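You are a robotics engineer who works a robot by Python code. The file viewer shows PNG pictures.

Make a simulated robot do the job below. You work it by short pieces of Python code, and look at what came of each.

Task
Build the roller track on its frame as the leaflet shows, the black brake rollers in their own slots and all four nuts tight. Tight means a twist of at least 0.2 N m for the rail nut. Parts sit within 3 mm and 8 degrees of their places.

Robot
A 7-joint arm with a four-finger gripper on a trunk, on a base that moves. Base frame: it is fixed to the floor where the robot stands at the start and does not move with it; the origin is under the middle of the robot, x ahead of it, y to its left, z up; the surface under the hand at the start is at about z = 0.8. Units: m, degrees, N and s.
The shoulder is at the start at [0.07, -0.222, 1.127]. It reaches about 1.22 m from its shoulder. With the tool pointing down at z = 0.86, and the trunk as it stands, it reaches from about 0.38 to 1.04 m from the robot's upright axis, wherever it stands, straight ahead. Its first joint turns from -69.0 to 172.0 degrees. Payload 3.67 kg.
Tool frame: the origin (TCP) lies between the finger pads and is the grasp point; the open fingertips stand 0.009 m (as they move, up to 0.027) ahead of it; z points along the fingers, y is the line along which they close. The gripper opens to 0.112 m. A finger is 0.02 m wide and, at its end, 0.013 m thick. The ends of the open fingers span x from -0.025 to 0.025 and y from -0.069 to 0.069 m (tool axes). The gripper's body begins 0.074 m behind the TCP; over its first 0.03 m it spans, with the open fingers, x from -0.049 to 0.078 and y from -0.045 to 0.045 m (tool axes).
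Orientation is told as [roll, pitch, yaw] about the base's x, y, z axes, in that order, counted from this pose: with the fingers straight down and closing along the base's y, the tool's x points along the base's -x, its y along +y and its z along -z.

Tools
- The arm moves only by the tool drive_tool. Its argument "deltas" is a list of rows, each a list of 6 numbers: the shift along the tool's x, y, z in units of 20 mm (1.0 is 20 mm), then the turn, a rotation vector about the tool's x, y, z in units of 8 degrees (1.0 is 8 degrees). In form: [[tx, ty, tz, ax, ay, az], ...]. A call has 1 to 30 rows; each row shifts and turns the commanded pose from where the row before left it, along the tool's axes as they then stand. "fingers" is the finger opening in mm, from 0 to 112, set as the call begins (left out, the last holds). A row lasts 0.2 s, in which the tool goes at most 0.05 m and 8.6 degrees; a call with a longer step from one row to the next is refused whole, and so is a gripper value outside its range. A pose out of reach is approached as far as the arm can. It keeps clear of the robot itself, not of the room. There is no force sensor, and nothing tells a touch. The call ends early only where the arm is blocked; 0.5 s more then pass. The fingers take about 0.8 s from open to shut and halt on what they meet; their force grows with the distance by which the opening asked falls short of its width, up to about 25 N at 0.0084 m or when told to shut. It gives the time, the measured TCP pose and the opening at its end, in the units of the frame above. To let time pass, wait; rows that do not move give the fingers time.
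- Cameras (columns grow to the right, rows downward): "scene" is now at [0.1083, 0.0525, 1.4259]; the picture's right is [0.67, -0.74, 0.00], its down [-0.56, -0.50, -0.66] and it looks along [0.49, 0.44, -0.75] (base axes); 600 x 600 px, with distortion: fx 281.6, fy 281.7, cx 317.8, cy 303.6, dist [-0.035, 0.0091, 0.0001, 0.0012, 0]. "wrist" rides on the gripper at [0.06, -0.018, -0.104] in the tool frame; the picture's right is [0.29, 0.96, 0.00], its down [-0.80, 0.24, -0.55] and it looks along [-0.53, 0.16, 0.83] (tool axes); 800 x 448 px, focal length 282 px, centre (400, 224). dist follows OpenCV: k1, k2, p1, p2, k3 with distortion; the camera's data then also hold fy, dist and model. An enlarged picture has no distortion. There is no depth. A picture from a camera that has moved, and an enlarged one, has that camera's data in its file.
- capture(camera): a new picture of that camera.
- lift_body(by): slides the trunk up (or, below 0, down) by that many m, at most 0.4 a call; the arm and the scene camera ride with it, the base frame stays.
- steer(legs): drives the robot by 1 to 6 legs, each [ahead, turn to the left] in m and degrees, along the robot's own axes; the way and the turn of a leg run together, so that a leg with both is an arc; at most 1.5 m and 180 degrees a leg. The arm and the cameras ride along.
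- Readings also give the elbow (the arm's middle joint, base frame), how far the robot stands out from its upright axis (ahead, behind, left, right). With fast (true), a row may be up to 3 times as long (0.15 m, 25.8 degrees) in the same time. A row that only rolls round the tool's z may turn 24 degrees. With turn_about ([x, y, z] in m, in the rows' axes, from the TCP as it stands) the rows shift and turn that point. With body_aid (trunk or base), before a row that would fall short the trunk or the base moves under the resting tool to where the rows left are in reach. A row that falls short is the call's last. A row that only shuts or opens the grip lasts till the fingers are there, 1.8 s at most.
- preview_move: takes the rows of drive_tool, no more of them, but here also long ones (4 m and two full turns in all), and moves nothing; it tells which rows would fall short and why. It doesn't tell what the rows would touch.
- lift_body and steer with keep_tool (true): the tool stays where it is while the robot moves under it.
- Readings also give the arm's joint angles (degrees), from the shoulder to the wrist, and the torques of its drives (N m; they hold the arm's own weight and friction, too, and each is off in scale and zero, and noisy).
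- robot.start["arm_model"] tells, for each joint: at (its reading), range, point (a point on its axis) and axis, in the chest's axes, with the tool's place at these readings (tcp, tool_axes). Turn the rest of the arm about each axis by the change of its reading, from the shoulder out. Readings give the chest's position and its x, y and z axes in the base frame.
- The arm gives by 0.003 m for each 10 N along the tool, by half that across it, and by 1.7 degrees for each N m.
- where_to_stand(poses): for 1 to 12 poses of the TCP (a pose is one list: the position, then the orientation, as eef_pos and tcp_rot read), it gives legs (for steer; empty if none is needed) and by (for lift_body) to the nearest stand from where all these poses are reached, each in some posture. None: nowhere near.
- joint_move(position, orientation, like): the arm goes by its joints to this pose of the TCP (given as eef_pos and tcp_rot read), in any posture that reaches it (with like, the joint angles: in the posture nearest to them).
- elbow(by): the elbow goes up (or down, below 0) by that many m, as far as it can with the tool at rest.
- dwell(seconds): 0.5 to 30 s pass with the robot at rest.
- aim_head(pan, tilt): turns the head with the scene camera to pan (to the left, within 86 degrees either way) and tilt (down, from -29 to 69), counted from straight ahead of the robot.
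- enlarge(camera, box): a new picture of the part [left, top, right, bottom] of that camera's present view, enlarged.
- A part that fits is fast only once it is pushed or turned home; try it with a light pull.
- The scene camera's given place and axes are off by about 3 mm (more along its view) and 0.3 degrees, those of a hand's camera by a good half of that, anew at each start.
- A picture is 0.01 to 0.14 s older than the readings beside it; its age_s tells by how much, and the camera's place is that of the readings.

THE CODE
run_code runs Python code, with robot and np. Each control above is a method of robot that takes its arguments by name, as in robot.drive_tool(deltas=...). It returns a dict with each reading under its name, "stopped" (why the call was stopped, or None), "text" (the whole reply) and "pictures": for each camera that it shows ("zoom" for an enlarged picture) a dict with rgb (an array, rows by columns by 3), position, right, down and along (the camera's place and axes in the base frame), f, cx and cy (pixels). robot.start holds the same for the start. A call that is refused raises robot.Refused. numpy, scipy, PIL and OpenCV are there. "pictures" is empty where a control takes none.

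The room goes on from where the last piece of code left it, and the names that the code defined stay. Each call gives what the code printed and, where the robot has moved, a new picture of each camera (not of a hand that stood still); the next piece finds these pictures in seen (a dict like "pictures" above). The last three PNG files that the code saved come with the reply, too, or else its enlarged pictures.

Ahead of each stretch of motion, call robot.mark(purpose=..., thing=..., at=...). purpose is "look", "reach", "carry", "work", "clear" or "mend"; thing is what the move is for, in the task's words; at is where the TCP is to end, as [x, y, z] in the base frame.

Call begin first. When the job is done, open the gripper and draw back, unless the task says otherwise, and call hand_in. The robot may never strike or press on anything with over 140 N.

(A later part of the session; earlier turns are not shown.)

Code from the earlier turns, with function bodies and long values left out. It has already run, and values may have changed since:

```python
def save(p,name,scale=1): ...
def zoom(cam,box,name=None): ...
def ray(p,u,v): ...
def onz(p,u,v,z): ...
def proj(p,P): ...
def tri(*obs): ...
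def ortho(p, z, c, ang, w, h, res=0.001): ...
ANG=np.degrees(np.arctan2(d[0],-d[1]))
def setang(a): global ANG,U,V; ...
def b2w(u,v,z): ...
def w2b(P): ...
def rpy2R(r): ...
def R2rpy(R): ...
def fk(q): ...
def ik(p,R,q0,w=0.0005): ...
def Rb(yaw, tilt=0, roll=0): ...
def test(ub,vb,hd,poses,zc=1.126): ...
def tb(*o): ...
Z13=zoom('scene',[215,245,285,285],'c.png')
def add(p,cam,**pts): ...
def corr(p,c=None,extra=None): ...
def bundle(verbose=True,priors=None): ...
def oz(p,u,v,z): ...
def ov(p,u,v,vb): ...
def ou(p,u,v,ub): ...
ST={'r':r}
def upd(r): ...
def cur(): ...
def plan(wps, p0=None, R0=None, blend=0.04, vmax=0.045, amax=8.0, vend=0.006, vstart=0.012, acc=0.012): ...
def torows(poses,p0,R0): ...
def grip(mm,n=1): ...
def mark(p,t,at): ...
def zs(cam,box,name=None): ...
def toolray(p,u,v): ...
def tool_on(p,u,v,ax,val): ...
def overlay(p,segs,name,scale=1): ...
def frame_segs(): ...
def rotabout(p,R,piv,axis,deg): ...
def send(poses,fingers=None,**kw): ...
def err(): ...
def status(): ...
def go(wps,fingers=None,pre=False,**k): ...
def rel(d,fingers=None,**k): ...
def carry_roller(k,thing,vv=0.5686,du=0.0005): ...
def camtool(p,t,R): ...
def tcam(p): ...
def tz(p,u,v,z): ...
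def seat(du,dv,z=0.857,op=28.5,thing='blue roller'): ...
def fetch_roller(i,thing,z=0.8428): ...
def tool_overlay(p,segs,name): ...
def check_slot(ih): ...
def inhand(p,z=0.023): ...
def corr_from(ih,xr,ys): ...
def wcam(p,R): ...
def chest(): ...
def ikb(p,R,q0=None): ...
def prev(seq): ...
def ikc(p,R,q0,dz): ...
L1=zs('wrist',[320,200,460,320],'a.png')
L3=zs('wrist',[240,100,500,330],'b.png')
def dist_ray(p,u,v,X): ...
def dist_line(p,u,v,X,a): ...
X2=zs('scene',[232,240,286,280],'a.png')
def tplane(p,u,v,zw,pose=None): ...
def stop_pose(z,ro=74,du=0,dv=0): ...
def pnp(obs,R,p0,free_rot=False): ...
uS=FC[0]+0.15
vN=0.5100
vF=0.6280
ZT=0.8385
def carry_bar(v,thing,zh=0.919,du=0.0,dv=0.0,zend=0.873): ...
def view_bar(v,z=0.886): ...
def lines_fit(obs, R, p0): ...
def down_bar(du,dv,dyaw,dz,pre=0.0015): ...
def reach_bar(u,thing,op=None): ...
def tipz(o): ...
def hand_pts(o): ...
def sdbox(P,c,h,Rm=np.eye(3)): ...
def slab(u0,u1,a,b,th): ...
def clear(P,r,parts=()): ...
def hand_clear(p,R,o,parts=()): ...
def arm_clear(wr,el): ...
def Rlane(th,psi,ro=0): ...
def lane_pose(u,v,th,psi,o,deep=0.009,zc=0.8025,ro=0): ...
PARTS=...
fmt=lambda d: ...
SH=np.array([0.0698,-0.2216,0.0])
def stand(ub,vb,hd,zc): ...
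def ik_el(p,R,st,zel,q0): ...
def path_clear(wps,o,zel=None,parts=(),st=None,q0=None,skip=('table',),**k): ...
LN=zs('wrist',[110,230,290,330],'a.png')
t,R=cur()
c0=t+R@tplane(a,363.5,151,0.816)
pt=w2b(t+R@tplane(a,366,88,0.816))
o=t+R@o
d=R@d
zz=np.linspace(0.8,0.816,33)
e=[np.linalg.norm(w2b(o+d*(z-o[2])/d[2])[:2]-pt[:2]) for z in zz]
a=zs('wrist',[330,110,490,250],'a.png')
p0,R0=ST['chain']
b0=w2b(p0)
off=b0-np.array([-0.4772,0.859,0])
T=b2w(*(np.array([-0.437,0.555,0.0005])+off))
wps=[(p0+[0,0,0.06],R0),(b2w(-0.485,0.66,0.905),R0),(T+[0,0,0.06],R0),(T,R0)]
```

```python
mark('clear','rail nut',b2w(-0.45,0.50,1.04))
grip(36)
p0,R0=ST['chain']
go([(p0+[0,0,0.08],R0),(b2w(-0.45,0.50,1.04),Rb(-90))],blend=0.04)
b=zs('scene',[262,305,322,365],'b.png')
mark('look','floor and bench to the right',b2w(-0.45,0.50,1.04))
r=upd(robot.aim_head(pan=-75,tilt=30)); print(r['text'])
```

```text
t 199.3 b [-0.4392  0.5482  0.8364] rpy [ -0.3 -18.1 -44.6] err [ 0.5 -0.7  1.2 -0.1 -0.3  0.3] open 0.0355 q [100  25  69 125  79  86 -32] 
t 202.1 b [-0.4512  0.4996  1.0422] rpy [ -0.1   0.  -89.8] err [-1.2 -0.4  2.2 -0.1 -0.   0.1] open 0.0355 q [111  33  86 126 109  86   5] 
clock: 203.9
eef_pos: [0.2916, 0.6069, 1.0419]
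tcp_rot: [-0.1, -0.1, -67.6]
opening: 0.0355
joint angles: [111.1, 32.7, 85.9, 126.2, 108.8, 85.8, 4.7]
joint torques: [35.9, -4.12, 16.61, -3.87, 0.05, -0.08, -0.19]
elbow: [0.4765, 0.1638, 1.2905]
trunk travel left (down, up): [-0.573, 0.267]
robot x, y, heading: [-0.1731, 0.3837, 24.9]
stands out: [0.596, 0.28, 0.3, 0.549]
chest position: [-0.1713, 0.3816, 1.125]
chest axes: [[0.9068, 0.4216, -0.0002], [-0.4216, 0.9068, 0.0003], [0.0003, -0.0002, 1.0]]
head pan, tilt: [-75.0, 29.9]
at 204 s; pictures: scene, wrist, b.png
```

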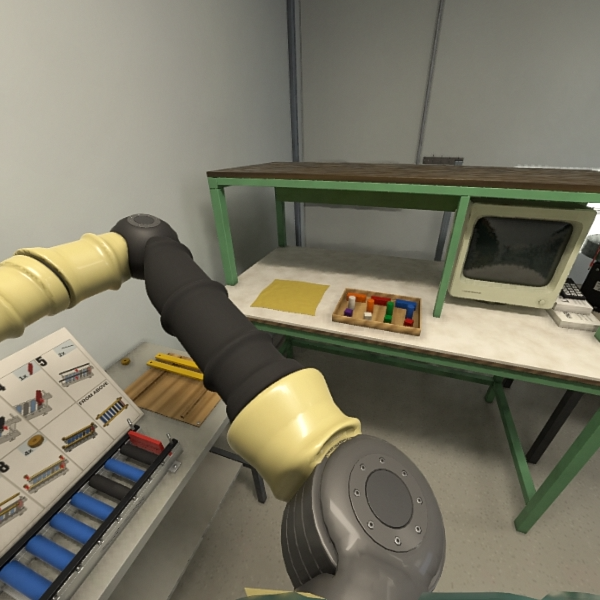

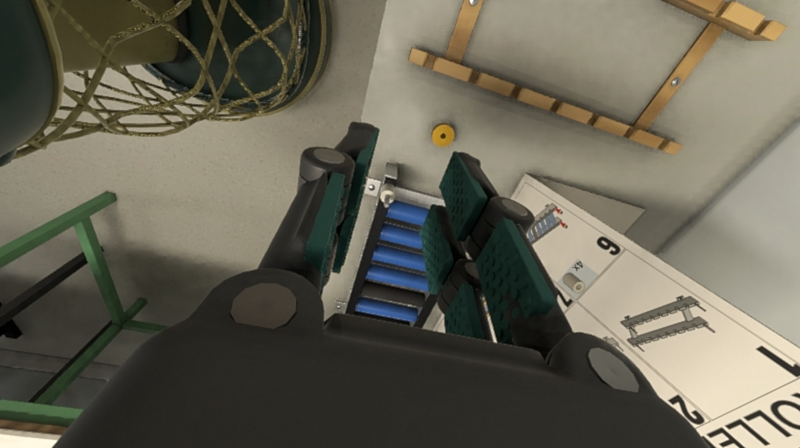

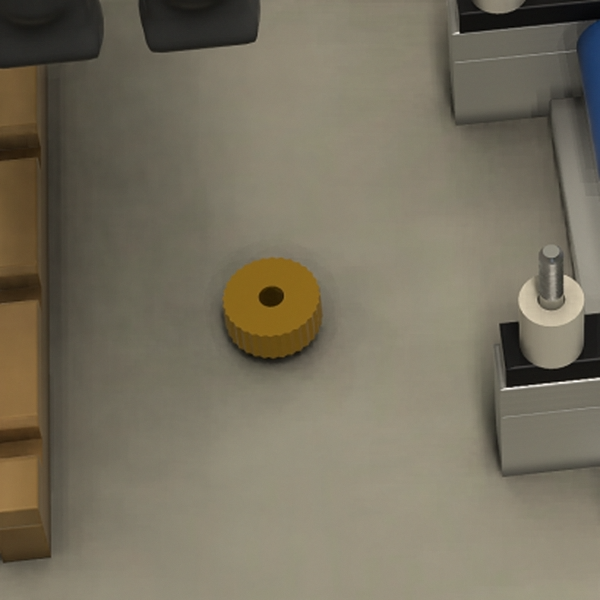

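```python
N3P=oz(b,271,296,0.816); print('parked nut',N3P)
SR=dict(seen['scene']); SR['cam']='s'
for n,q in dict(post1=(232,285),post2=(438,317),trayA=(332,320),trayB=(420,335),trayC=(345,292),edge1=(250,316),edge2=(590,378),crt1=(450,296),crt2=(555,310),backpost=(283,246)).items(): print(n,oz(SR,*q,0.8875))
u1=oz(SR,232,285,0.8875)[0]
print('shelf corner',ou(SR,207,172,u1-0.015),ou(SR,209,186,u1-0.015),ou(SR,468,196,u1-0.015))
print('legs',oz(SR,522,532,0),oz(SR,262,502,0))
```

```text
parked nut [-0.4337  0.556   0.816 ]
post1 [0.6334 0.7846 0.8875]
post2 [ 0.6339 -0.0934  0.8875]
trayA [0.4945 0.2765 0.8875]
trayB [ 0.4963 -0.03    0.8875]
trayC [0.7229 0.2809 0.8875]
edge1 [0.4269 0.5747 0.8875]
edge2 [ 0.4294 -0.4883  0.8875]
crt1 [ 0.8237 -0.15    0.8875]
crt2 [ 0.8285 -0.5381  0.8875]
backpost [1.2056 0.7863 0.8875]
shelf corner [0.6184 0.802  1.3583] [0.6184 0.8038 1.3095] [ 0.6184 -0.0908  1.3169]
legs [ 0.4399 -0.6151  0.    ] [0.2079 0.514  0.    ]
at 204 s; pictures: none, as the robot has not moved
```

```python
c0,Rc0=chest(); ch0=ST['chain']; hd0=np.degrees(np.arctan2(Rc0[1,0],Rc0[0,0]))
tgt=b2w(-0.02,0.02,0); d=tgt[:2]-c0[:2]; hb=np.degrees(np.arctan2(-d[1],-d[0])); legs=[[0,float(hb-hd0)],[-float(np.linalg.norm(d)),0],[0,float(ANG+24-hb)]]; print(legs)
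mark('reach','spacer',b2w(-0.24,0.48,1.04))
r=upd(robot.steer(legs=legs)); print(r['stopped'])
r=upd(robot.aim_head(pan=-22,tilt=45)); print(r['text'])
c1,Rc1=chest(); ST['chain']=(0.5*(c1+Rc1@Rc0.T@(ch0[0]-c0))+0.5*cur()[0],Rc1@Rc0.T@ch0[1]); status(); print(w2b(c1),w2b(c1+Rc1@SH))
```

```text
[[0, 92.20449923669696], [-0.3995027039443385, 0], [0, -70.88970582160742]]
None
clock: 215.0
eef_pos: [0.3618, 0.392, 1.0412]
tcp_rot: [-0.2, -0.1, -48.0]
opening: 0.0355
joint angles: [111.2, 32.8, 85.7, 126.2, 108.9, 85.7, 4.6]
joint torques: [35.27, -3.58, 16.68, -4.22, 0.08, -0.02, -0.17]
elbow: [0.6849, 0.0353, 1.2893]
trunk travel left (down, up): [-0.574, 0.266]
robot x, y, heading: [-0.0004, 0.0207, 44.5]
stands out: [0.596, 0.28, 0.3, 0.55]
chest position: [0.0003, 0.0237, 1.1256]
chest axes: [[0.7133, 0.7009, -0.0002], [-0.7009, 0.7133, 0.0003], [0.0004, -0.0001, 1.0]]
head pan, tilt: [-22.0, 45.0]
t 215.0 b [-0.2258  0.4833  1.0412] rpy [ -0.2  -0.1 -70.2] err [-0.9  0.2  0.3 -0.2 -0.2  0.2] open 0.0355 q [111  33  86 126 109  86   5] 
[-0.0218  0.0093  1.1256] [0.1569 0.1578 1.1255]
at 215 s; pictures: scene, wrist
```

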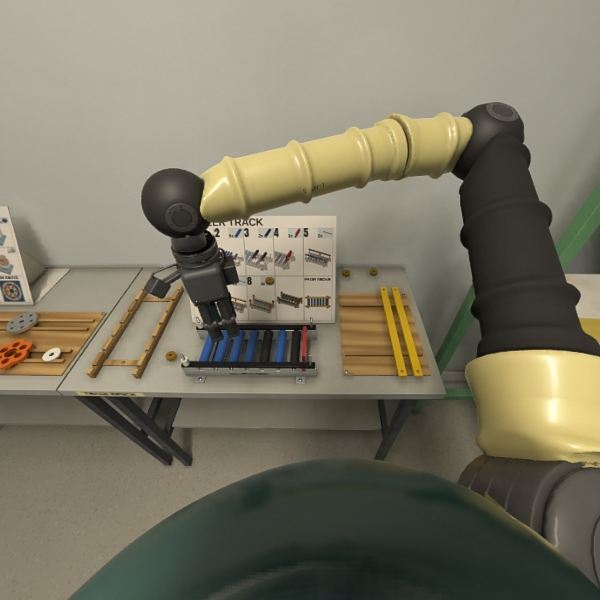

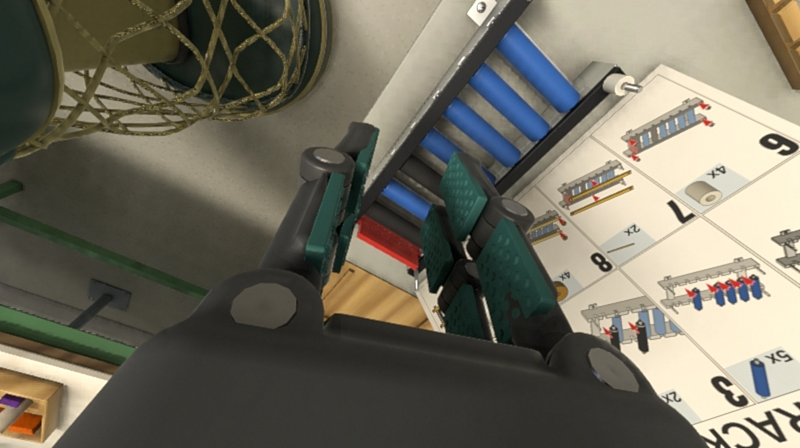

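```python
Y1=zs('scene',[280,310,350,390],'a.png'); Y2=zs('scene',[320,245,410,305],'b.png')
overlay(Y1,[[(uS,v,0.8465),(uS,v,0.886)] for v in (vN,vF)],'a.png')
qn=np.array(ST['r']['joint angles']); c,Rc=chest()
for dz in (0,-0.1):
    st=(c+[0,0,dz],Rc)
    for n,th,psi,o in (('spB',55,12,0.022),('nut4',58,9,0.032),('spA',68,9,0.022)):
        p,R=lane_pose(*PARTS[n][:2],th,psi,o,0.003)
        for zel in (0.98,1.04,1.10,1.16):
            q,e,el,wr=ik_el(p,R,st,zel,np.array([85,50,80,85,130,25,-40.])); print(dz,n,zel,q.round().astype(int),round(e,3),el.round(2),fmt(arm_clear(wr,el)))
```

```text
0 spB 0.98 [ 52  63 124  92 111  45 -47] 0.0 [0.49 0.53 0.98] {'wall': 22, 'board': 103, 'table': 119, 'leaf': 139}
0 spB 1.04 [ 68  66 102  92 122  38 -52] 0.0 [0.5  0.54 1.04] {'wall': 22, 'board': 110, 'table': 122, 'leaf': 139}
0 spB 1.1 [ 86  66  78  92 136  32 -61] 0.0 [0.49 0.56 1.1 ] {'wall': 22, 'board': 113, 'table': 122, 'leaf': 139}
0 spB 1.16 [102  63  55  92 155  27 -75] 0.0 [0.47 0.57 1.16] {'wall': 22, 'board': 113, 'table': 122, 'leaf': 139}
0 nut4 0.98 [ 63  52 110  90 108  38 -41] 0.0 [0.4  0.6  0.98] {'wall': 23, 'leaf': 36, 'sR': 59, 'board': 95}
0 nut4 1.04 [ 75  53  92  90 120  30 -47] 0.0 [0.4  0.61 1.04] {'wall': 23, 'leaf': 34, 'sR': 59, 'board': 102}
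0 nut4 1.1 [ 87  52  75  90 137  24 -57] 0.0 [0.39 0.62 1.1 ] {'wall': 23, 'leaf': 32, 'sR': 59, 'board': 104}
0 nut4 1.16 [ 99  49  58  90 163  20 -77] 0.0 [0.37 0.63 1.16] {'wall': 23, 'leaf': 28, 'sR': 59, 'board': 103}
0 spA 0.98 [ 66  48 103  87 124  26 -55] 0.0 [0.36 0.61 0.98] {'sR': 19, 'leaf': 25, 'wall': 25, 'board': 64}
0 spA 1.04 [ 77  49  86  87 146  20 -70] 0.0 [0.36 0.63 1.04] {'sR': 19, 'leaf': 22, 'wall': 25, 'board': 72}
0 spA 1.1 [ 84  48  75  87 164  18 -84] 0.003 [0.35 0.64 1.08] {'sR': 19, 'leaf': 19, 'wall': 25, 'base': 73}
0 spA 1.16 [ 85  48  74  87 164  18 -83] 0.01 [0.35 0.64 1.08] {'leaf': 18, 'sR': 18, 'wall': 26, 'base': 74}
-0.1 spB 0.98 [ 77  68 100  95 120  43 -45] 0.0 [0.5  0.54 0.98] {'wall': 22, 'board': 103, 'table': 119, 'leaf': 139}
-0.1 spB 1.04 [ 96  67  76  95 132  37 -52] 0.0 [0.5  0.55 1.04] {'wall': 22, 'board': 110, 'table': 122, 'leaf': 139}
-0.1 spB 1.1 [112  64  54  95 148  32 -63] 0.0 [0.49 0.55 1.1 ] {'wall': 22, 'board': 113, 'table': 122, 'leaf': 139}
-0.1 spB 1.16 [122  60  39  95 164  29 -75] 0.001 [0.47 0.56 1.15] {'wall': 22, 'board': 113, 'table': 122, 'leaf': 139}
-0.1 nut4 0.98 [ 82  55  94  93 117  36 -38] 0.0 [0.41 0.61 0.98] {'wall': 23, 'leaf': 37, 'sR': 59, 'board': 95}
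-0.1 nut4 1.04 [ 94  54  77  93 130  29 -46] 0.0 [0.4  0.62 1.04] {'wall': 23, 'leaf': 35, 'sR': 59, 'board': 102}
-0.1 nut4 1.1 [105  51  60  92 150  24 -60] 0.0 [0.39 0.62 1.1 ] {'wall': 23, 'leaf': 31, 'sR': 59, 'board': 104}
-0.1 nut4 1.16 [111  49  51  93 164  22 -71] 0.003 [0.37 0.62 1.13] {'wall': 23, 'leaf': 28, 'sR': 59, 'board': 104}
-0.1 spA 0.98 [ 83  50  89  90 133  23 -53] 0.0 [0.37 0.63 0.98] {'sR': 19, 'wall': 25, 'leaf': 29, 'board': 65}
-0.1 spA 1.04 [ 94  49  72  90 157  19 -71] 0.0 [0.36 0.64 1.04] {'sR': 19, 'leaf': 23, 'wall': 25, 'board': 72}
-0.1 spA 1.1 [ 97  49  68  90 164  18 -76] 0.006 [0.36 0.64 1.06] {'sR': 18, 'leaf': 21, 'wall': 26, 'base': 73}
-0.1 spA 1.16 [ 98  48  67  91 164  18 -75] 0.013 [0.36 0.64 1.06] {'sR': 18, 'leaf': 19, 'wall': 26, 'base': 75}
at 215 s; pictures: b.png, a.png
```

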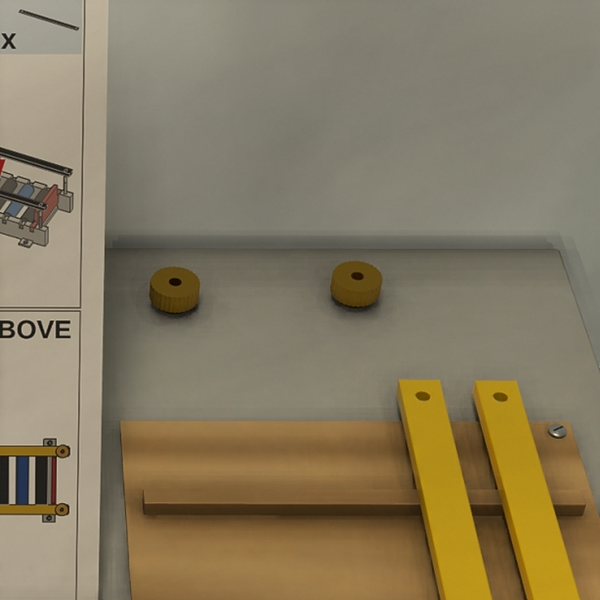

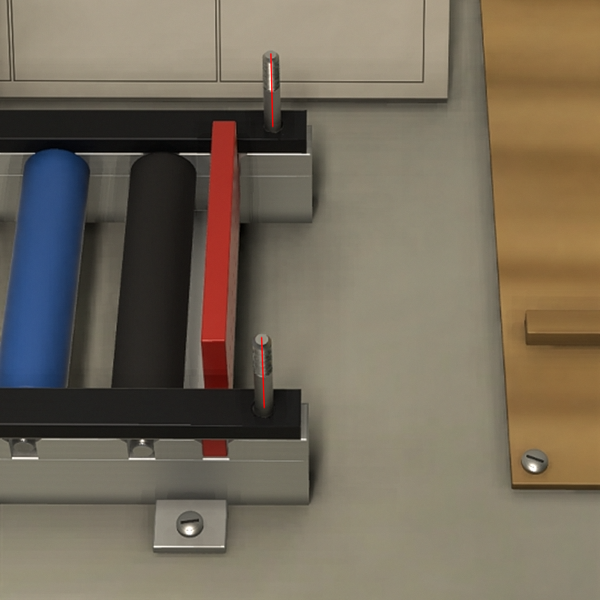

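```python
print('nuts',oz(Y2,175,282,0.816),oz(Y2,357,276,0.816),'edge',oz(Y2,300,250,0.8),'yellow',oz(Y2,423,396,0.821),oz(Y2,500,397,0.821))
PARTS.update(spA=(-0.2498,0.9168,0.008,0.018),nut4=(-0.181,0.9152,0.013,0.016),spB=(-0.0165,0.925,0.008,0.018))
EXT=dict(gtop=(np.array([0.83,0.0,0.44]),np.array([0.403,0.81,0.4475])),shelf=(np.array([0.9,0,1.335]),np.array([0.3,0.81,0.03])),tray=(np.array([0.61,0.125,0.93]),np.array([0.12,0.16,0.045])),post=(np.array([0.635,0.785,1.1]),np.array([0.025,0.025,0.25])),post2=(np.array([0.635,-0.093,1.1]),np.array([0.025,0.025,0.25])))
def ext_clear(el,wr):
    c,Rc=chest(); sh=w2b(c+Rc@SH); k=np.linspace(0,1,15)[:,None]
    P=np.vstack([sh+(el-sh)*k,wr+(el-wr)*k]); r=np.r_[np.full(15,0.06),np.linspace(0.044,0.06,15)]
    return {n:(sdbox(P,*b)-r).min() for n,b in EXT.items()}
def predict(wps,o,parts=(),q0=None,every=3,**k):
    poses=plan(wps,*ST['chain'],**k); q=np.array(ST['r']['joint angles']) if q0 is None else q0
    for i,(p,R) in enumerate(poses):
        q,e,el,wr=ikb(p,R,q)
        if i%every==0 or i==len(poses)-1:
            d=hand_clear(p,R,o,parts); d.pop('table'); d.update({'a_'+k_:v for k_,v in arm_clear(wr,el).items()}); d.update(ext_clear(el,wr))
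            print(i,w2b(p).round(2),q.round().astype(int),round(e,3),el.round(2),fmt(d))
    return q
def tip_pose(u,v,z,th,psi,o=0.022):
    R=Rlane(th,psi); return b2w(u,v,z)-R@np.array([-0.025,0,tipz(o)]),R
wps=[tip_pose(0.08,0.66,0.93,35,5),tip_pose(0.075,0.885,0.865,55,10),tip_pose(0.015,0.912,0.825,55,11)]
oth=[(k,v) for k,v in PARTS.items()]
predict(wps,0.022,oth,blend=[0.08,0.03])
q1,e,el,wr=ik_el(*ST['chain'],chest(),1.19,np.array(ST['r']['joint angles'])); print(q1.round(),el)
predict(wps,0.022,oth,q0=q1,blend=[0.08,0.03])
```

```text
nuts [0.0503 0.9013 0.816 ] [0.1457 0.9068 0.816 ] edge [0.1225 0.9493 0.8   ] yellow [0.1637 0.8082 0.821 ] [0.2008 0.8077 0.821 ]
0 [-0.22  0.49  1.04] [111  35  86 127 108  85   5] 0.0 [0.24 0.65 1.28] {'leaf': 247, 'a_wall': 250, 'base': 267, 'a_leaf': 276}
3 [-0.13  0.54  1.02] [108  52  85 133 103  79   1] 0.0 [0.39 0.61 1.23] {'shelf': 165, 'leaf': 194, 'post': 207, 'board': 209}
6 [-0.02  0.6   0.99] [104  73  85 134 101  69 -10] 0.0 [0.54 0.51 1.17] {'shelf': 92, 'leaf': 126, 'board': 138, 'sR': 154}
9 [0.06 0.68 0.96] [ 99  86  83 127 106  58 -26] 0.0 [0.61 0.42 1.13] {'leaf': 63, 'board': 104, 'tray': 106, 'shelf': 113}
12 [0.08 0.8  0.93] [ 93  83  81 112 119  46 -45] 0.0 [0.59 0.45 1.13] {'leaf': 38, 'board': 69, 'nut1': 107, 'tray': 110}
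15 [0.06 0.9  0.88] [ 86  74  82  97 134  39 -61] 0.0 [0.54 0.51 1.11] {'wall': 25, 'nut1': 31, 'a_wall': 45, 'board': 55}
18 [0.02 0.91 0.86] [ 84  70  82  95 134  36 -61] 0.0 [0.52 0.53 1.1 ] {'wall': 11, 'nut1': 21, 'spB': 27, 'base': 29}
[ 97.  32. 100. 126. 103.  98.   8.] [0.2119 0.6722 1.1898]
0 [-0.22  0.49  1.04] [ 97  34 101 127 103  97   8] 0.0 [0.23 0.67 1.18] {'a_leaf': 221, 'a_wall': 226, 'leaf': 247, 'a_sR': 263}
3 [-0.13  0.54  1.02] [ 92  51 103 133  99  89   3] 0.0 [0.38 0.63 1.15] {'leaf': 194, 'gtop': 203, 'post': 208, 'board': 209}
6 [-0.02  0.6   0.99] [ 85  73 105 134  98  75  -9] 0.0 [0.53 0.52 1.12] {'leaf': 126, 'board': 138, 'shelf': 138, 'tray': 140}
9 [0.06 0.68 0.96] [ 79  86 103 127 105  59 -26] 0.0 [0.61 0.42 1.12] {'leaf': 63, 'tray': 99, 'board': 104, 'shelf': 125}
12 [0.08 0.8  0.93] [ 74  83 102 112 117  48 -43] 0.0 [0.59 0.44 1.1 ] {'leaf': 38, 'board': 69, 'tray': 98, 'nut1': 107}
15 [0.06 0.9  0.88] [ 69  74 102  97 127  43 -56] 0.0 [0.55 0.5  1.07] {'wall': 25, 'nut1': 31, 'a_wall': 45, 'board': 55}
18 [0.02 0.91 0.86] [ 69  70 101  95 125  40 -55] 0.0 [0.52 0.52 1.06] {'wall': 11, 'nut1': 21, 'spB': 27, 'base': 29}
at 215 s; pictures: none, as the robot has not moved
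```

```python
wps=[tip_pose(0.085,0.66,0.93,35,5),tip_pose(0.078,0.88,0.865,55,10),tip_pose(0.02,0.908,0.828,55,11)]
mark('reach','spacer',lane_pose(*PARTS['spB'][:2],55,12,0.022,0.003)[0])
go(wps,fingers=21,blend=[0.08,0.03]); print(w2b(np.array(ST['r']['elbow'])))
a=zs('wrist',[280,0,560,250],'a.png'); b=zs('scene',[310,215,430,305],'b.png')
```

```text
t 219.7 b [0.03   0.9059 0.8634] rpy [  -0.3   54.7 -100.9] err [ 2.3 -0.6 -0.6 -0.2 -0.3  0.3] open 0.0217 q [ 90  71  76  96 136  36 -61] 
[0.5209 0.5265 1.1045]
at 220 s; pictures: scene, wrist, a.png, b.png
```

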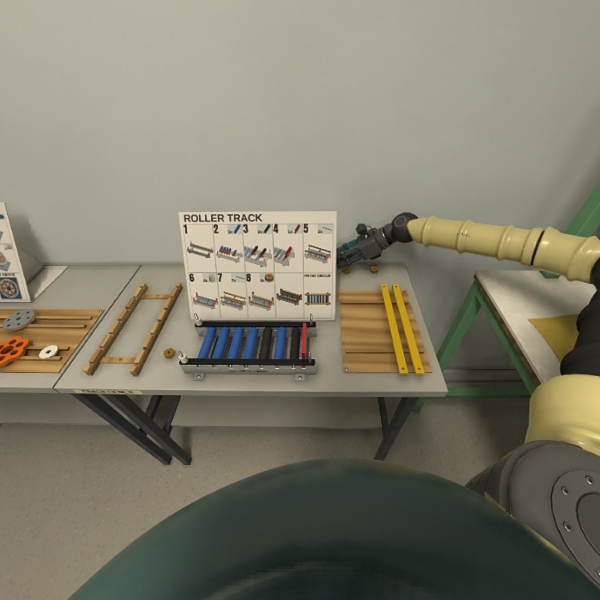

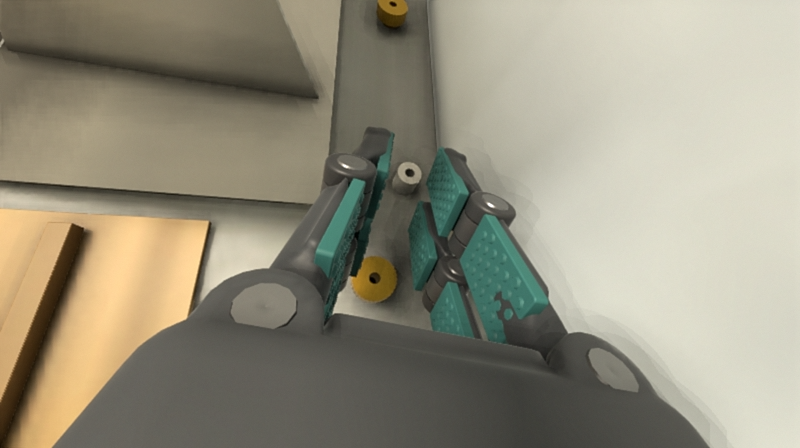

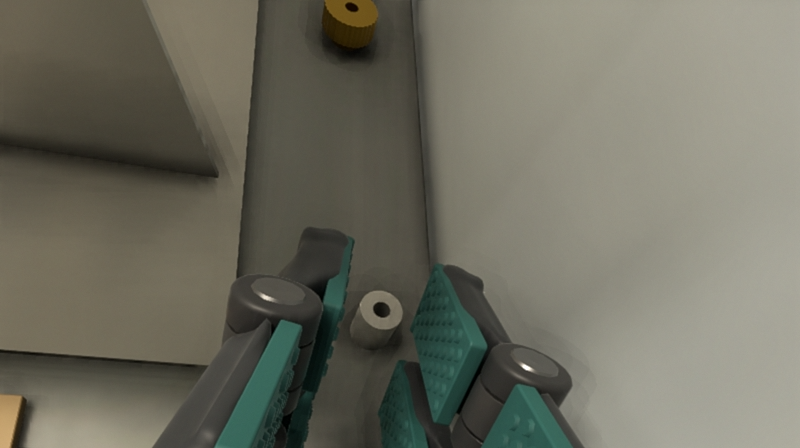

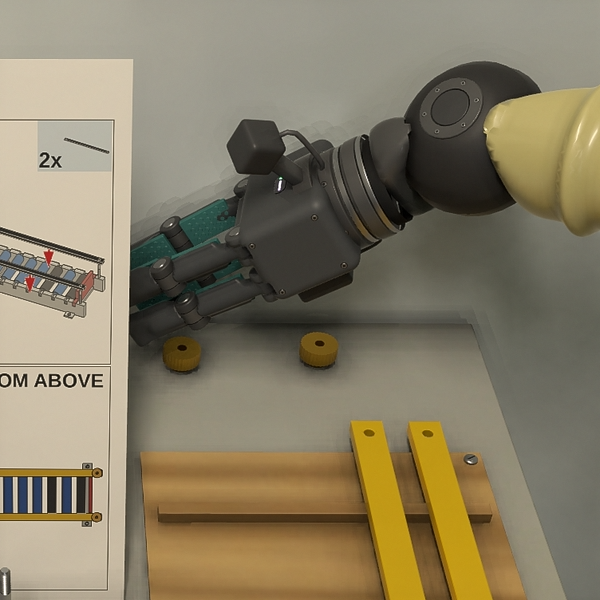

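```python
def rel_pt(p,u,v,z):
    t,R=p['tcp']; return w2b(t+R@tplane(p,u,v,z)).round(4)
a6=zs('wrist',[360,130,480,210],'a.png')
print('spB',rel_pt(a,381.5,309.5,0.818),'nut4',rel_pt(a,352,7,0.816),'edge',rel_pt(a,429,260,0.8),rel_pt(a,414,40,0.8),'base',rel_pt(a,239,260,0.803),rel_pt(a,256,40,0.803),'strut',rel_pt(a,218,177,0.803),rel_pt(a,0,147,0.803))
t,R=a['tcp']; o,d=ray(tcam(a),152,0); o=w2b(t+R@o); d=w2b(R@d); us=rel_pt(a,218,177,0.803)[0]; print('strut edge',o+d*(us-o[0])/d[0])
print('dia',np.linalg.norm(rel_pt(a,360,309,0.818)-rel_pt(a,403,310,0.818)))
Wl=dict(seen['wrist']); Wl['cam']='w'; Wl['tcp']=cur(); print('nut1',rel_pt(Wl,374,278,0.816))
print('chain',w2b(ST['chain'][0]))
```

```text
spB [-0.0176  0.9232  0.818 ] nut4 [-0.1802  0.9133  0.816 ] edge [-0.0557  0.9504  0.8   ] [-0.1926  0.9501  0.7999] base [-0.0413  0.8712  0.803 ] [-0.1623  0.8704  0.803 ] strut [-0.0794  0.8602  0.803 ] [-0.077  0.783  0.803]
strut edge [-0.0794  0.8443  0.8669]
dia 0.01638841053915844
nut1 [0.0508 0.9014 0.816 ]
chain [0.0277 0.9065 0.864 ]
at 220 s; pictures: a.png
```

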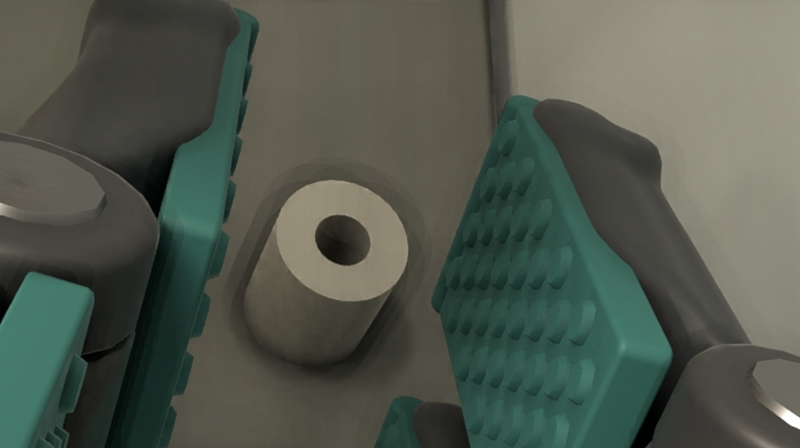

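```python
SB=(-0.0195,0.9238)
pg,Rg=lane_pose(SB[0],SB[1]-0.0012,58,11,0.0217,0.002)
print(fmt(hand_clear(pg+b2w(0,0.001,0),Rg,0.0217,[('nut1',PARTS['nut1']),('nut2',PARTS['nut2'])])))
hdir=Rg[:,2].copy(); hdir[2]=0; hdir/=np.linalg.norm(hdir)
go([(pg-hdir*0.028+[0,0,0.014],Rg),(pg-hdir*0.016+[0,0,0.006],Rg)],vmax=0.012,vstart=0.006,vend=0.004,blend=0.006)
print(ST['r']['joint torques'])
a=zs('wrist',[340,130,490,270],'a.png')
```

```text
{'wall': 0, 'table': 2, 'nut1': 15, 'base': 27}
t 221.1 b [0.0055 0.9181 0.8456] rpy [  -0.1   58.  -100.8] err [ 1.8 -0.   1.6 -0.1  0.   0.2] open 0.0217 q [ 86  68  79  93 141  34 -67] 
[33.64, 1.49, 21.87, 1.34, 0.81, -0.52, -0.18]
at 221 s; pictures: scene, wrist, a.png
```

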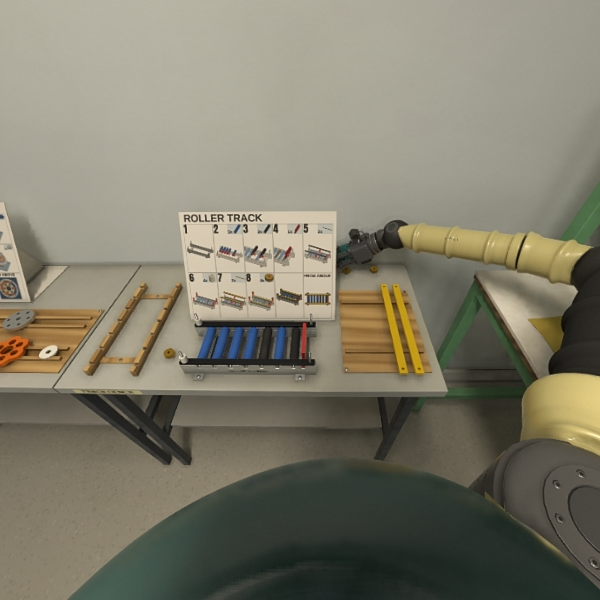

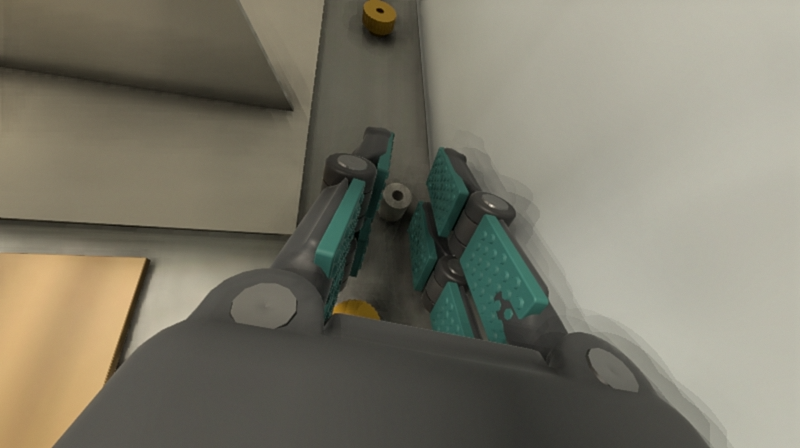

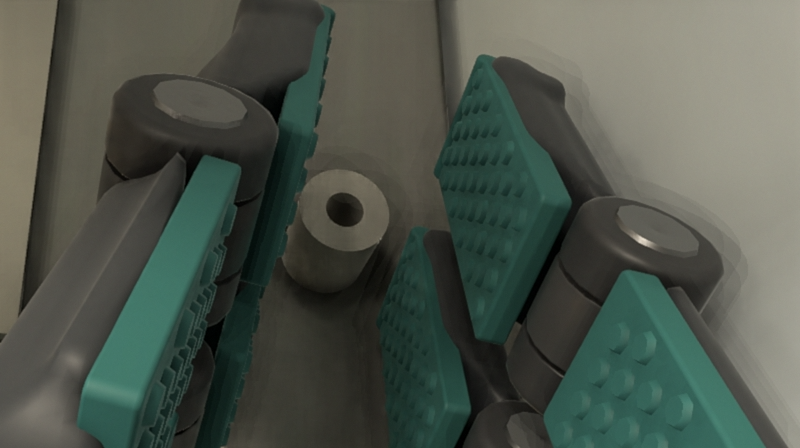

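```python
c=tplane(a,344.5,210,0.818); t,R=cur(); print('tool',c,'dia',np.linalg.norm(tplane(a,300,210,0.818)-tplane(a,389,210,0.818)),w2b(t+R@c))
corner=w2b(t+R@[-0.025,0,tipz(0.0217)]); print('corner',corner,'ahead',(b2w(*w2b(t+R@c))-b2w(*corner))@hdir,'edge',rel_pt(a,440,100,0.8))
```

```text
tool [-0.0105  0.0011  0.0353] dia 0.01610620998248812 [-0.0182  0.9237  0.818 ]
corner [-0.004   0.9198  0.8101] ahead 0.014690394981292675 edge [-0.0578  0.9502  0.8   ]
at 221 s; pictures: none, as the robot has not moved
```

```python
p0,R0=ST['chain']
go([(p0+hdir*0.0165+[0,0,-0.0068],R0)],vmax=0.006,vstart=0.004,vend=0.003)
print(ST['r']['joint torques'])
grip(10)
a=zs('wrist',[330,150,480,290],'a.png')
```

```text
t 222.4 b [-0.0115  0.9209  0.8389] rpy [  -0.2   58.  -100.7] err [ 0.9 -0.3  1.7 -0.1  0.   0.4] open 0.0217 q [ 85  67  79  92 141  32 -67] 
[34.84, 2.1, 20.95, 2.17, 0.63, -0.38, -0.19]
t 223.0 b [-0.0115  0.9209  0.8391] rpy [  -0.3   58.1 -100.9] err [ 0.9 -0.3  1.9 -0.1  0.1  0.3] open 0.0153 q [ 85  67  79  92 141  32 -67]
at 223 s; pictures: scene, wrist, a.png
```

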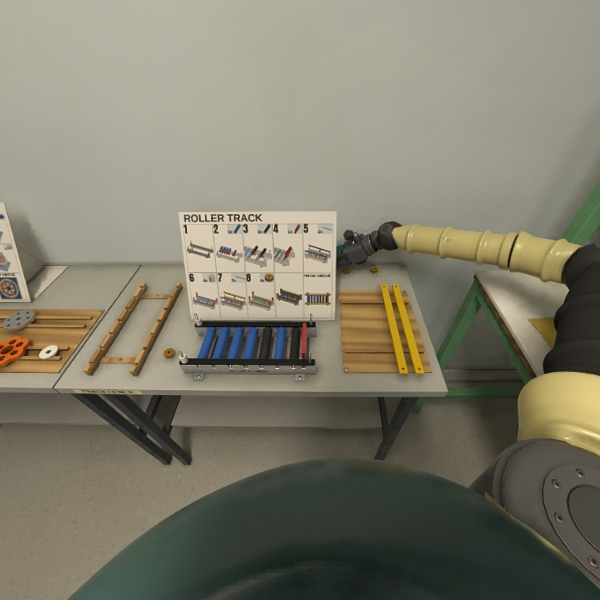

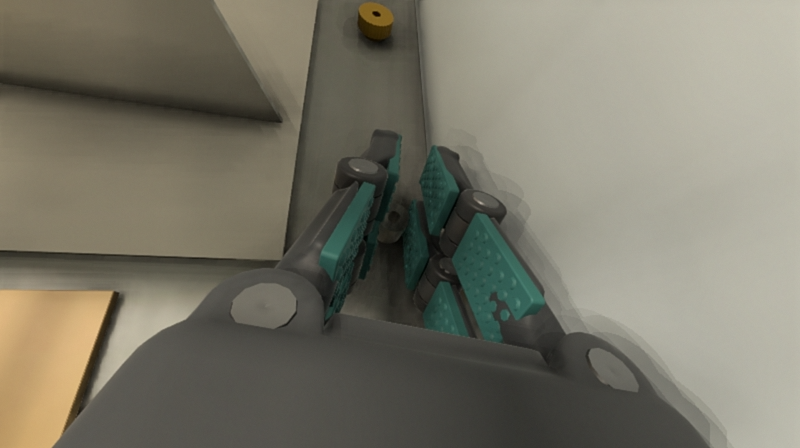

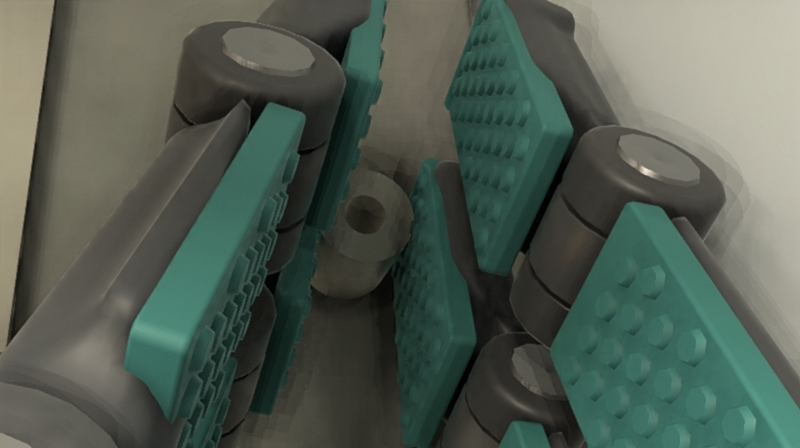

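```python
top=tplane(a,364,214,0.818); t,R=cur(); up=R.T@np.array([0,0,1.]); SPB=top-0.018*up; print('top',top,'bottom',SPB,'up',up)
def over(u,v,z,R,pt): return b2w(u,v,z)-R@pt,R
p0,R0=ST['chain']; Rp=Rlane(58,0)
wps=[(p0-hdir*0.03+b2w(0,-0.006,0.03),R0),over(0.085,0.885,0.87,R0,SPB),over(0.06,0.66,0.915,Rp,SPB),over(uS,vF,0.912,Rp,SPB),over(uS,vF,0.894,Rp,SPB)]
oth=[(k,v) for k,v in PARTS.items() if k!='spB']
predict(wps,0.016,oth,blend=[0.02,0.03,0.05,0.009],every=2)
predict([over(uS,vF,0.85,Rp,SPB)],0.016,oth,every=99)
```

```text
top [-0.0139  0.0002  0.0177] bottom [-0.0292  0.0002  0.0272] up [ 0.849  -0.0028 -0.5284]
0 [-0.    0.92  0.85] [ 86  68  79  93 141  33 -66] 0.0 [0.5  0.55 1.09] {'wall': 4, 'nut1': 18, 'a_wall': 26, 'base': 28}
2 [0.04 0.9  0.88] [ 88  73  79  97 140  36 -65] 0.0 [0.54 0.51 1.1 ] {'wall': 20, 'nut1': 29, 'a_wall': 42, 'base': 49}
4 [0.09 0.86 0.91] [ 91  81  80 102 138  40 -63] 0.0 [0.58 0.46 1.11] {'board': 60, 'wall': 62, 'nut1': 71, 'nut2': 81}
6 [0.08 0.77 0.93] [ 92  86  80 114 135  41 -60] 0.0 [0.61 0.42 1.11] {'leaf': 39, 'board': 75, 'tray': 89, 'base': 113}
8 [0.07 0.69 0.95] [ 93  91  81 124 132  41 -56] 0.0 [0.63 0.38 1.11] {'leaf': 61, 'tray': 79, 'board': 92, 'base': 122}
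10 [0.01 0.64 0.95] [ 93  88  81 130 124  36 -46] 0.0 [0.61 0.41 1.11] {'leaf': 73, 'tray': 87, 'board': 99, 'base': 117}
12 [-0.05  0.63  0.95] [ 94  81  79 132 114  31 -33] 0.0 [0.58 0.46 1.11] {'leaf': 85, 'tray': 106, 'base': 117, 'board': 120}
14 [-0.06  0.63  0.93] [ 93  80  78 132 113  29 -34] 0.0 [0.58 0.46 1.11] {'leaf': 78, 'base': 102, 'board': 106, 'tray': 106}
0 [-0.01  0.91  0.84] [ 85  67  78  94 140  32 -66] 0.0 [0.5  0.55 1.09] {'wall': 10, 'nut1': 16, 'base': 19, 'a_wall': 32}
10 [-0.06  0.63  0.89] [ 96  79  68 131 113  24 -39] 0.0 [0.57 0.47 1.11] {'leaf': 56, 'base': 63, 'board': 66, 'tray': 111}
at 223 s; pictures: none, as the robot has not moved
```

```python
mark('carry','spacer',over(uS,vF,0.85,Rp,SPB)[0])
go(wps,blend=[0.02,0.03,0.05,0.009],vstart=0.008); print(w2b(np.array(ST['r']['elbow'])))
a=zs('wrist',[330,150,480,290],'a.png'); b=zs('scene',[290,283,340,333],'b.png')
```

```text
t 226.8 b [-0.0551  0.6286  0.9348] rpy [ -0.3  58.  -90.4] err [ 1.5  0.8  1.6 -0.2  0.  -0.1] open 0.0153 q [ 96  80  75 132 114  29 -35] 
[0.5797 0.4659 1.1227]
at 227 s; pictures: scene, wrist, a.png, b.png
```

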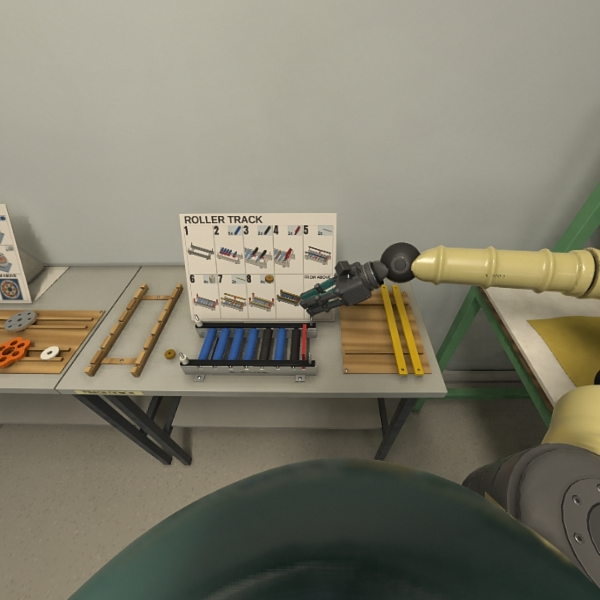

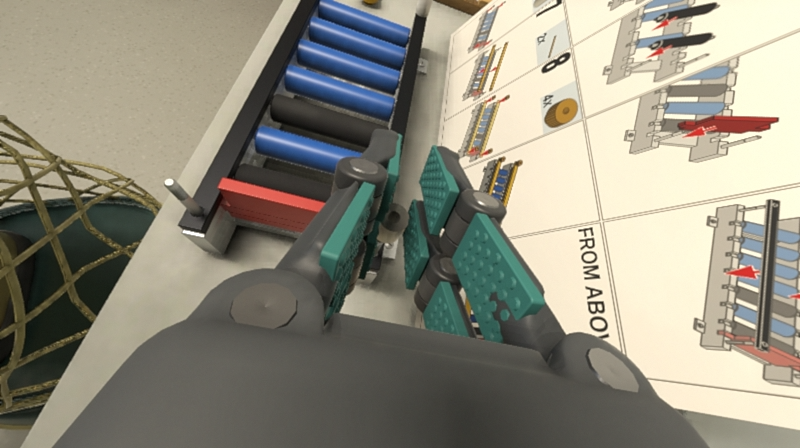

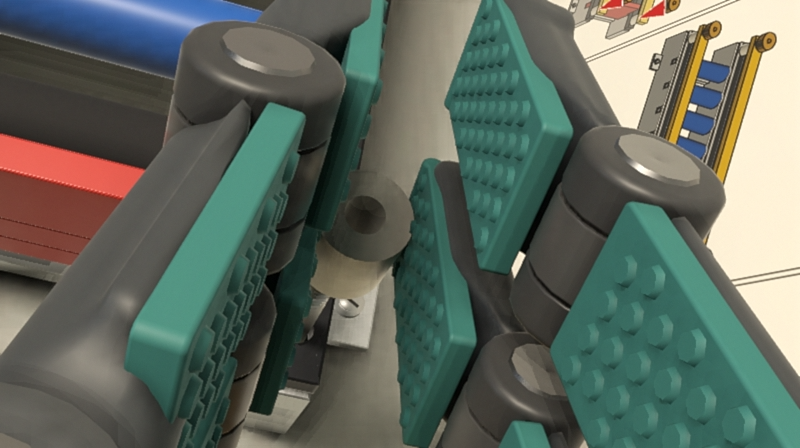

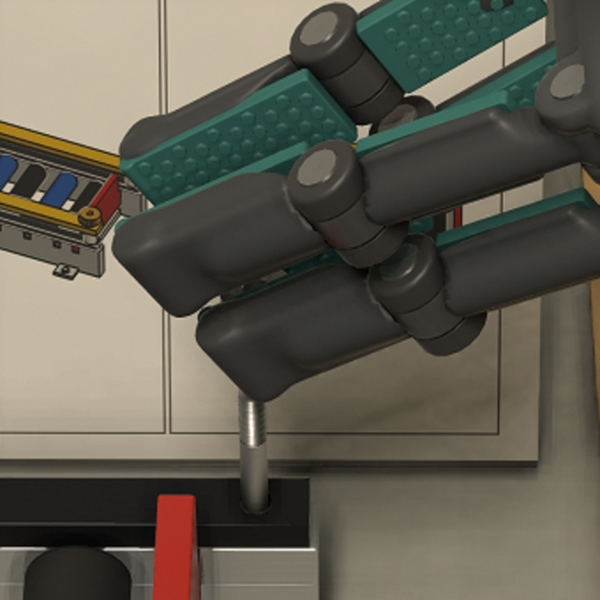

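```python
n=zs('wrist',[140,165,290,265],'a.png'); m=zs('wrist',[345,215,425,295],'b.png')
```

```text
at 227 s; pictures: a.png, b.png
```

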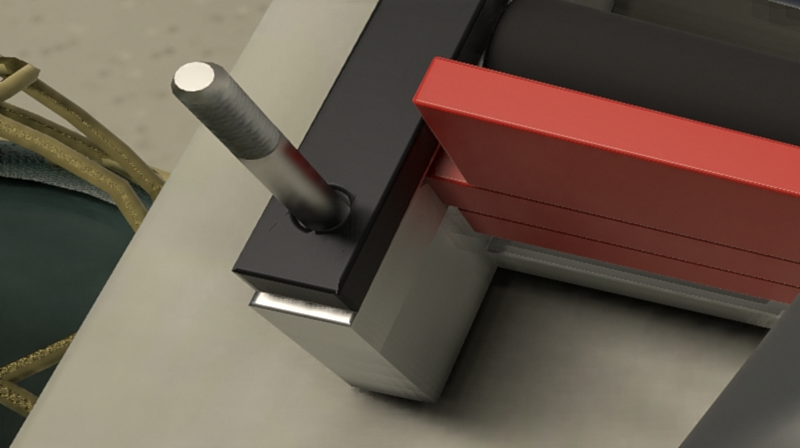

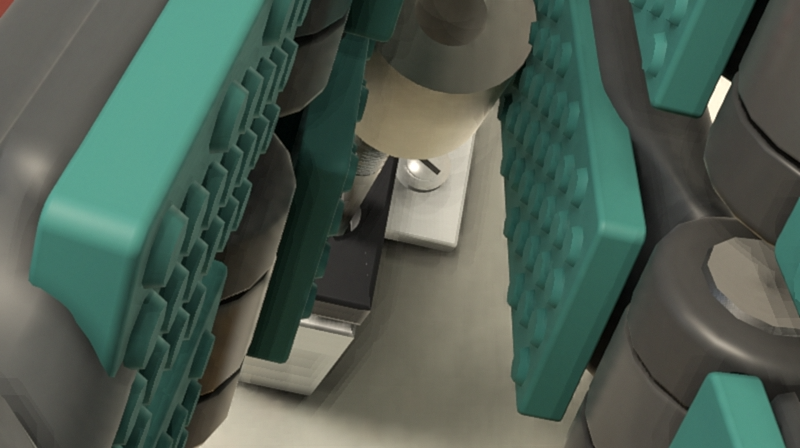

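```python
uE2=uS+0.015
obs=[(n,194,76,(uS,vN,0.886)),(n,249,304,(uE2,vN-.007,ZT)),(n,353,325,(uE2,vN+.007,ZT)),(n,357,387,(uE2,vN-.007,0.8)),(n,433,403,(uE2,vN+.007,0.8)),(m,353,337,(uE2,vF+.007,ZT)),(m,308,394,(uE2,vF+.007,0.8)),(m,423,168,(-0.089,0.6454,0.8058))]
p,R,res,x=pnp(obs,cur()[1],cur()[0],True); print(w2b(p),x.round(2),res.round(1))
print('spacer bottom',w2b(p+R@SPB),'stud',uS,vF)
# model rims over the picture
def ring(c,axis,r):
    e1=np.cross(axis,[0,1,0]); e1/=np.linalg.norm(e1); e2=np.cross(axis,e1); return [c+r*(np.cos(k)*e1+np.sin(k)*e2) for k in np.linspace(0,2*np.pi,40)]
m2=zs('wrist',[355,190,435,270])
stud=[R.T@(b2w(uS,vF+0.003,z)-p) for z in (0.8465,0.886)]
tool_overlay(m2,[(ring(top,up,0.008),(255,0,0)),(ring(SPB,up,0.008),(255,0,0)),(stud,(0,255,0))],'a.png')
print('finger corner from head',ov(b,262,402,vF-0.012),w2b(p+R@[-0.025,-0.012,0.0262]))
```

```text
[-0.0546  0.6293  0.9351] [ 0.88 -0.21  0.3  -0.29  0.07  0.03] [ 2.5 -6.5  2.9  4.3 -0.1  5.2 -5.7 -1.3  2.7  0.5 -4.6  4.2 -0.4  2.2  2.4 -8.5 -2.   0.4  0.2]
spacer bottom [-0.062   0.6293  0.8959] stud -0.06420000000000001 0.628
finger corner from head [-0.0614  0.616   0.8937] [-0.0634  0.6171  0.9   ]
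at 227 s; pictures: a.png
```

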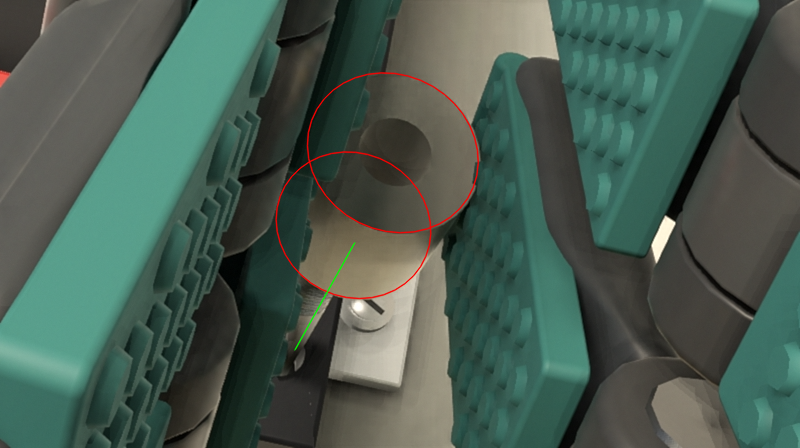

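```python
print(ST['r']['joint torques'])
down_bar(-0.0018,-0.0007,0,-0.0145,pre=0.004)
m2=zs('wrist',[355,190,435,270]); tool_overlay(m2,[(ring(top,up,0.008),(255,0,0)),(ring(SPB,up,0.008),(255,0,0))],'a.png')
b=zs('scene',[290,283,340,333],'b.png')
```

```text
[21.23, -5.38, 17.83, 2.03, 0.58, -0.84, -0.13]
t 228.4 b [-0.0556  0.6267  0.9195] rpy [ -0.3  57.9 -90.4] err [ 2.8 -0.3  0.8 -0.2 -0.1 -0.1] open 0.0149 q [ 95  80  74 132 113  27 -36] 
[21.97, -4.42, 17.66, 2.22, 0.43, -0.72, -0.23]
at 228 s; pictures: scene, wrist, a.png, b.png
```

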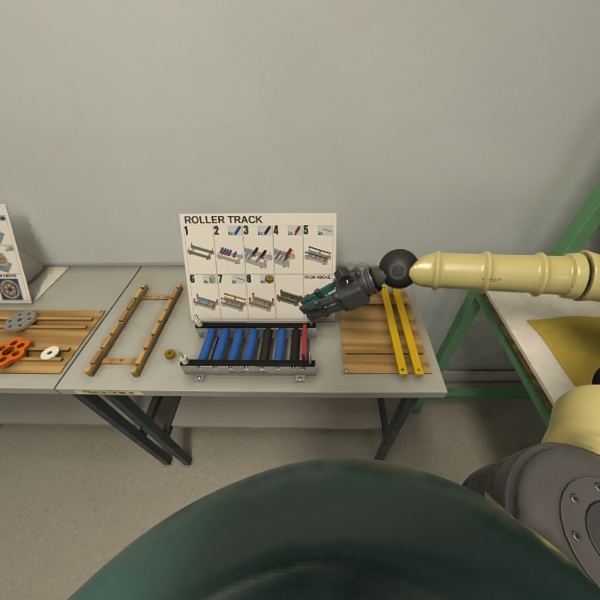

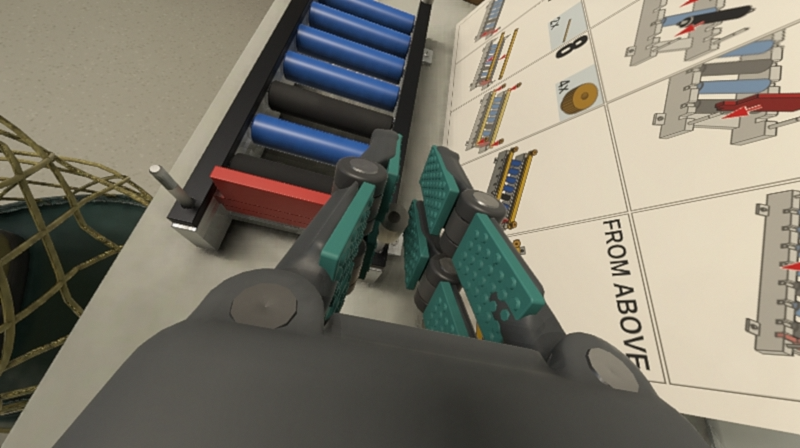

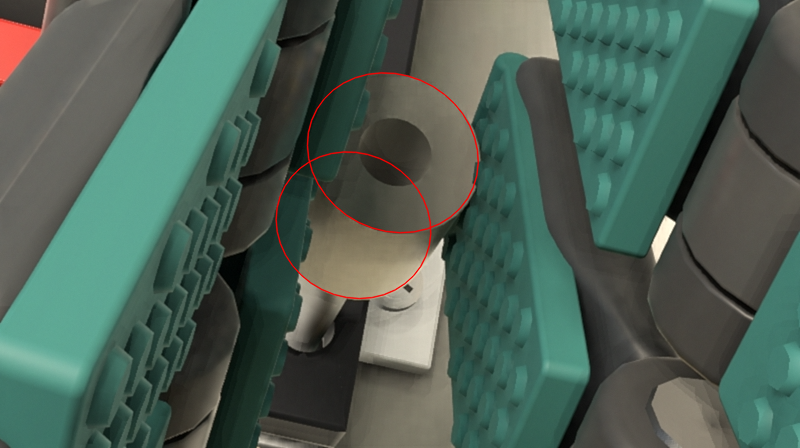

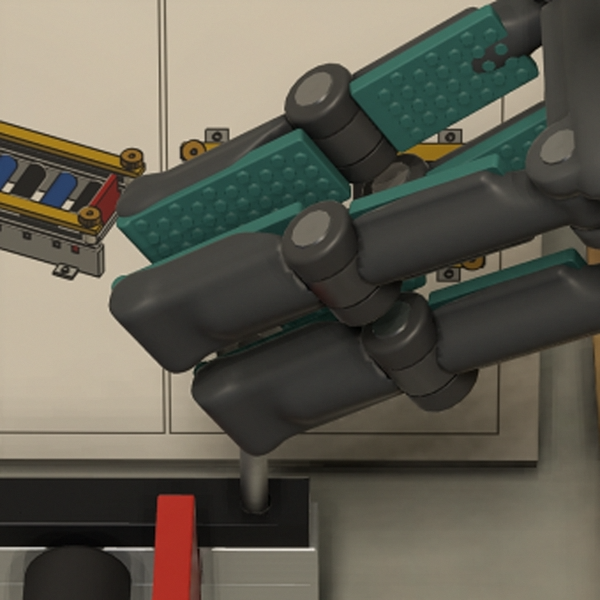

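```python
status()
p,R=cur()
print(w2b(p))
mark("carry","spacer",p+np.array([0,0,-0.030]))
r=rel((0,0,-0.030),vmax=0.009,vstart=0.004,vend=0.003,acc=0.003)
status()
zs('scene',[280,310,350,390],'a.png')
```

```text
t 228.4 b [-0.0556  0.6267  0.9195] rpy [ -0.3  57.9 -90.4] err [ 2.8 -0.3  0.8 -0.2 -0.1 -0.1] open 0.0149 q [ 95  80  74 132 113  27 -36] 
[-0.0556  0.6267  0.9195]
t 229.9 b [-0.0566  0.6276  0.8901] rpy [ -0.1  58.1 -90.1] err [ 1.8  0.5  1.4 -0.1  0.1 -0.1] open 0.0149 q [ 92  80  72 131 112  24 -38] 
t 229.9 b [-0.0566  0.6276  0.8901] rpy [ -0.1  58.1 -90.1] err [ 1.8  0.5  1.4 -0.1  0.1 -0.1] open 0.0149 q [ 92  80  72 131 112  24 -38]
at 230 s; pictures: scene, wrist, a.png
```

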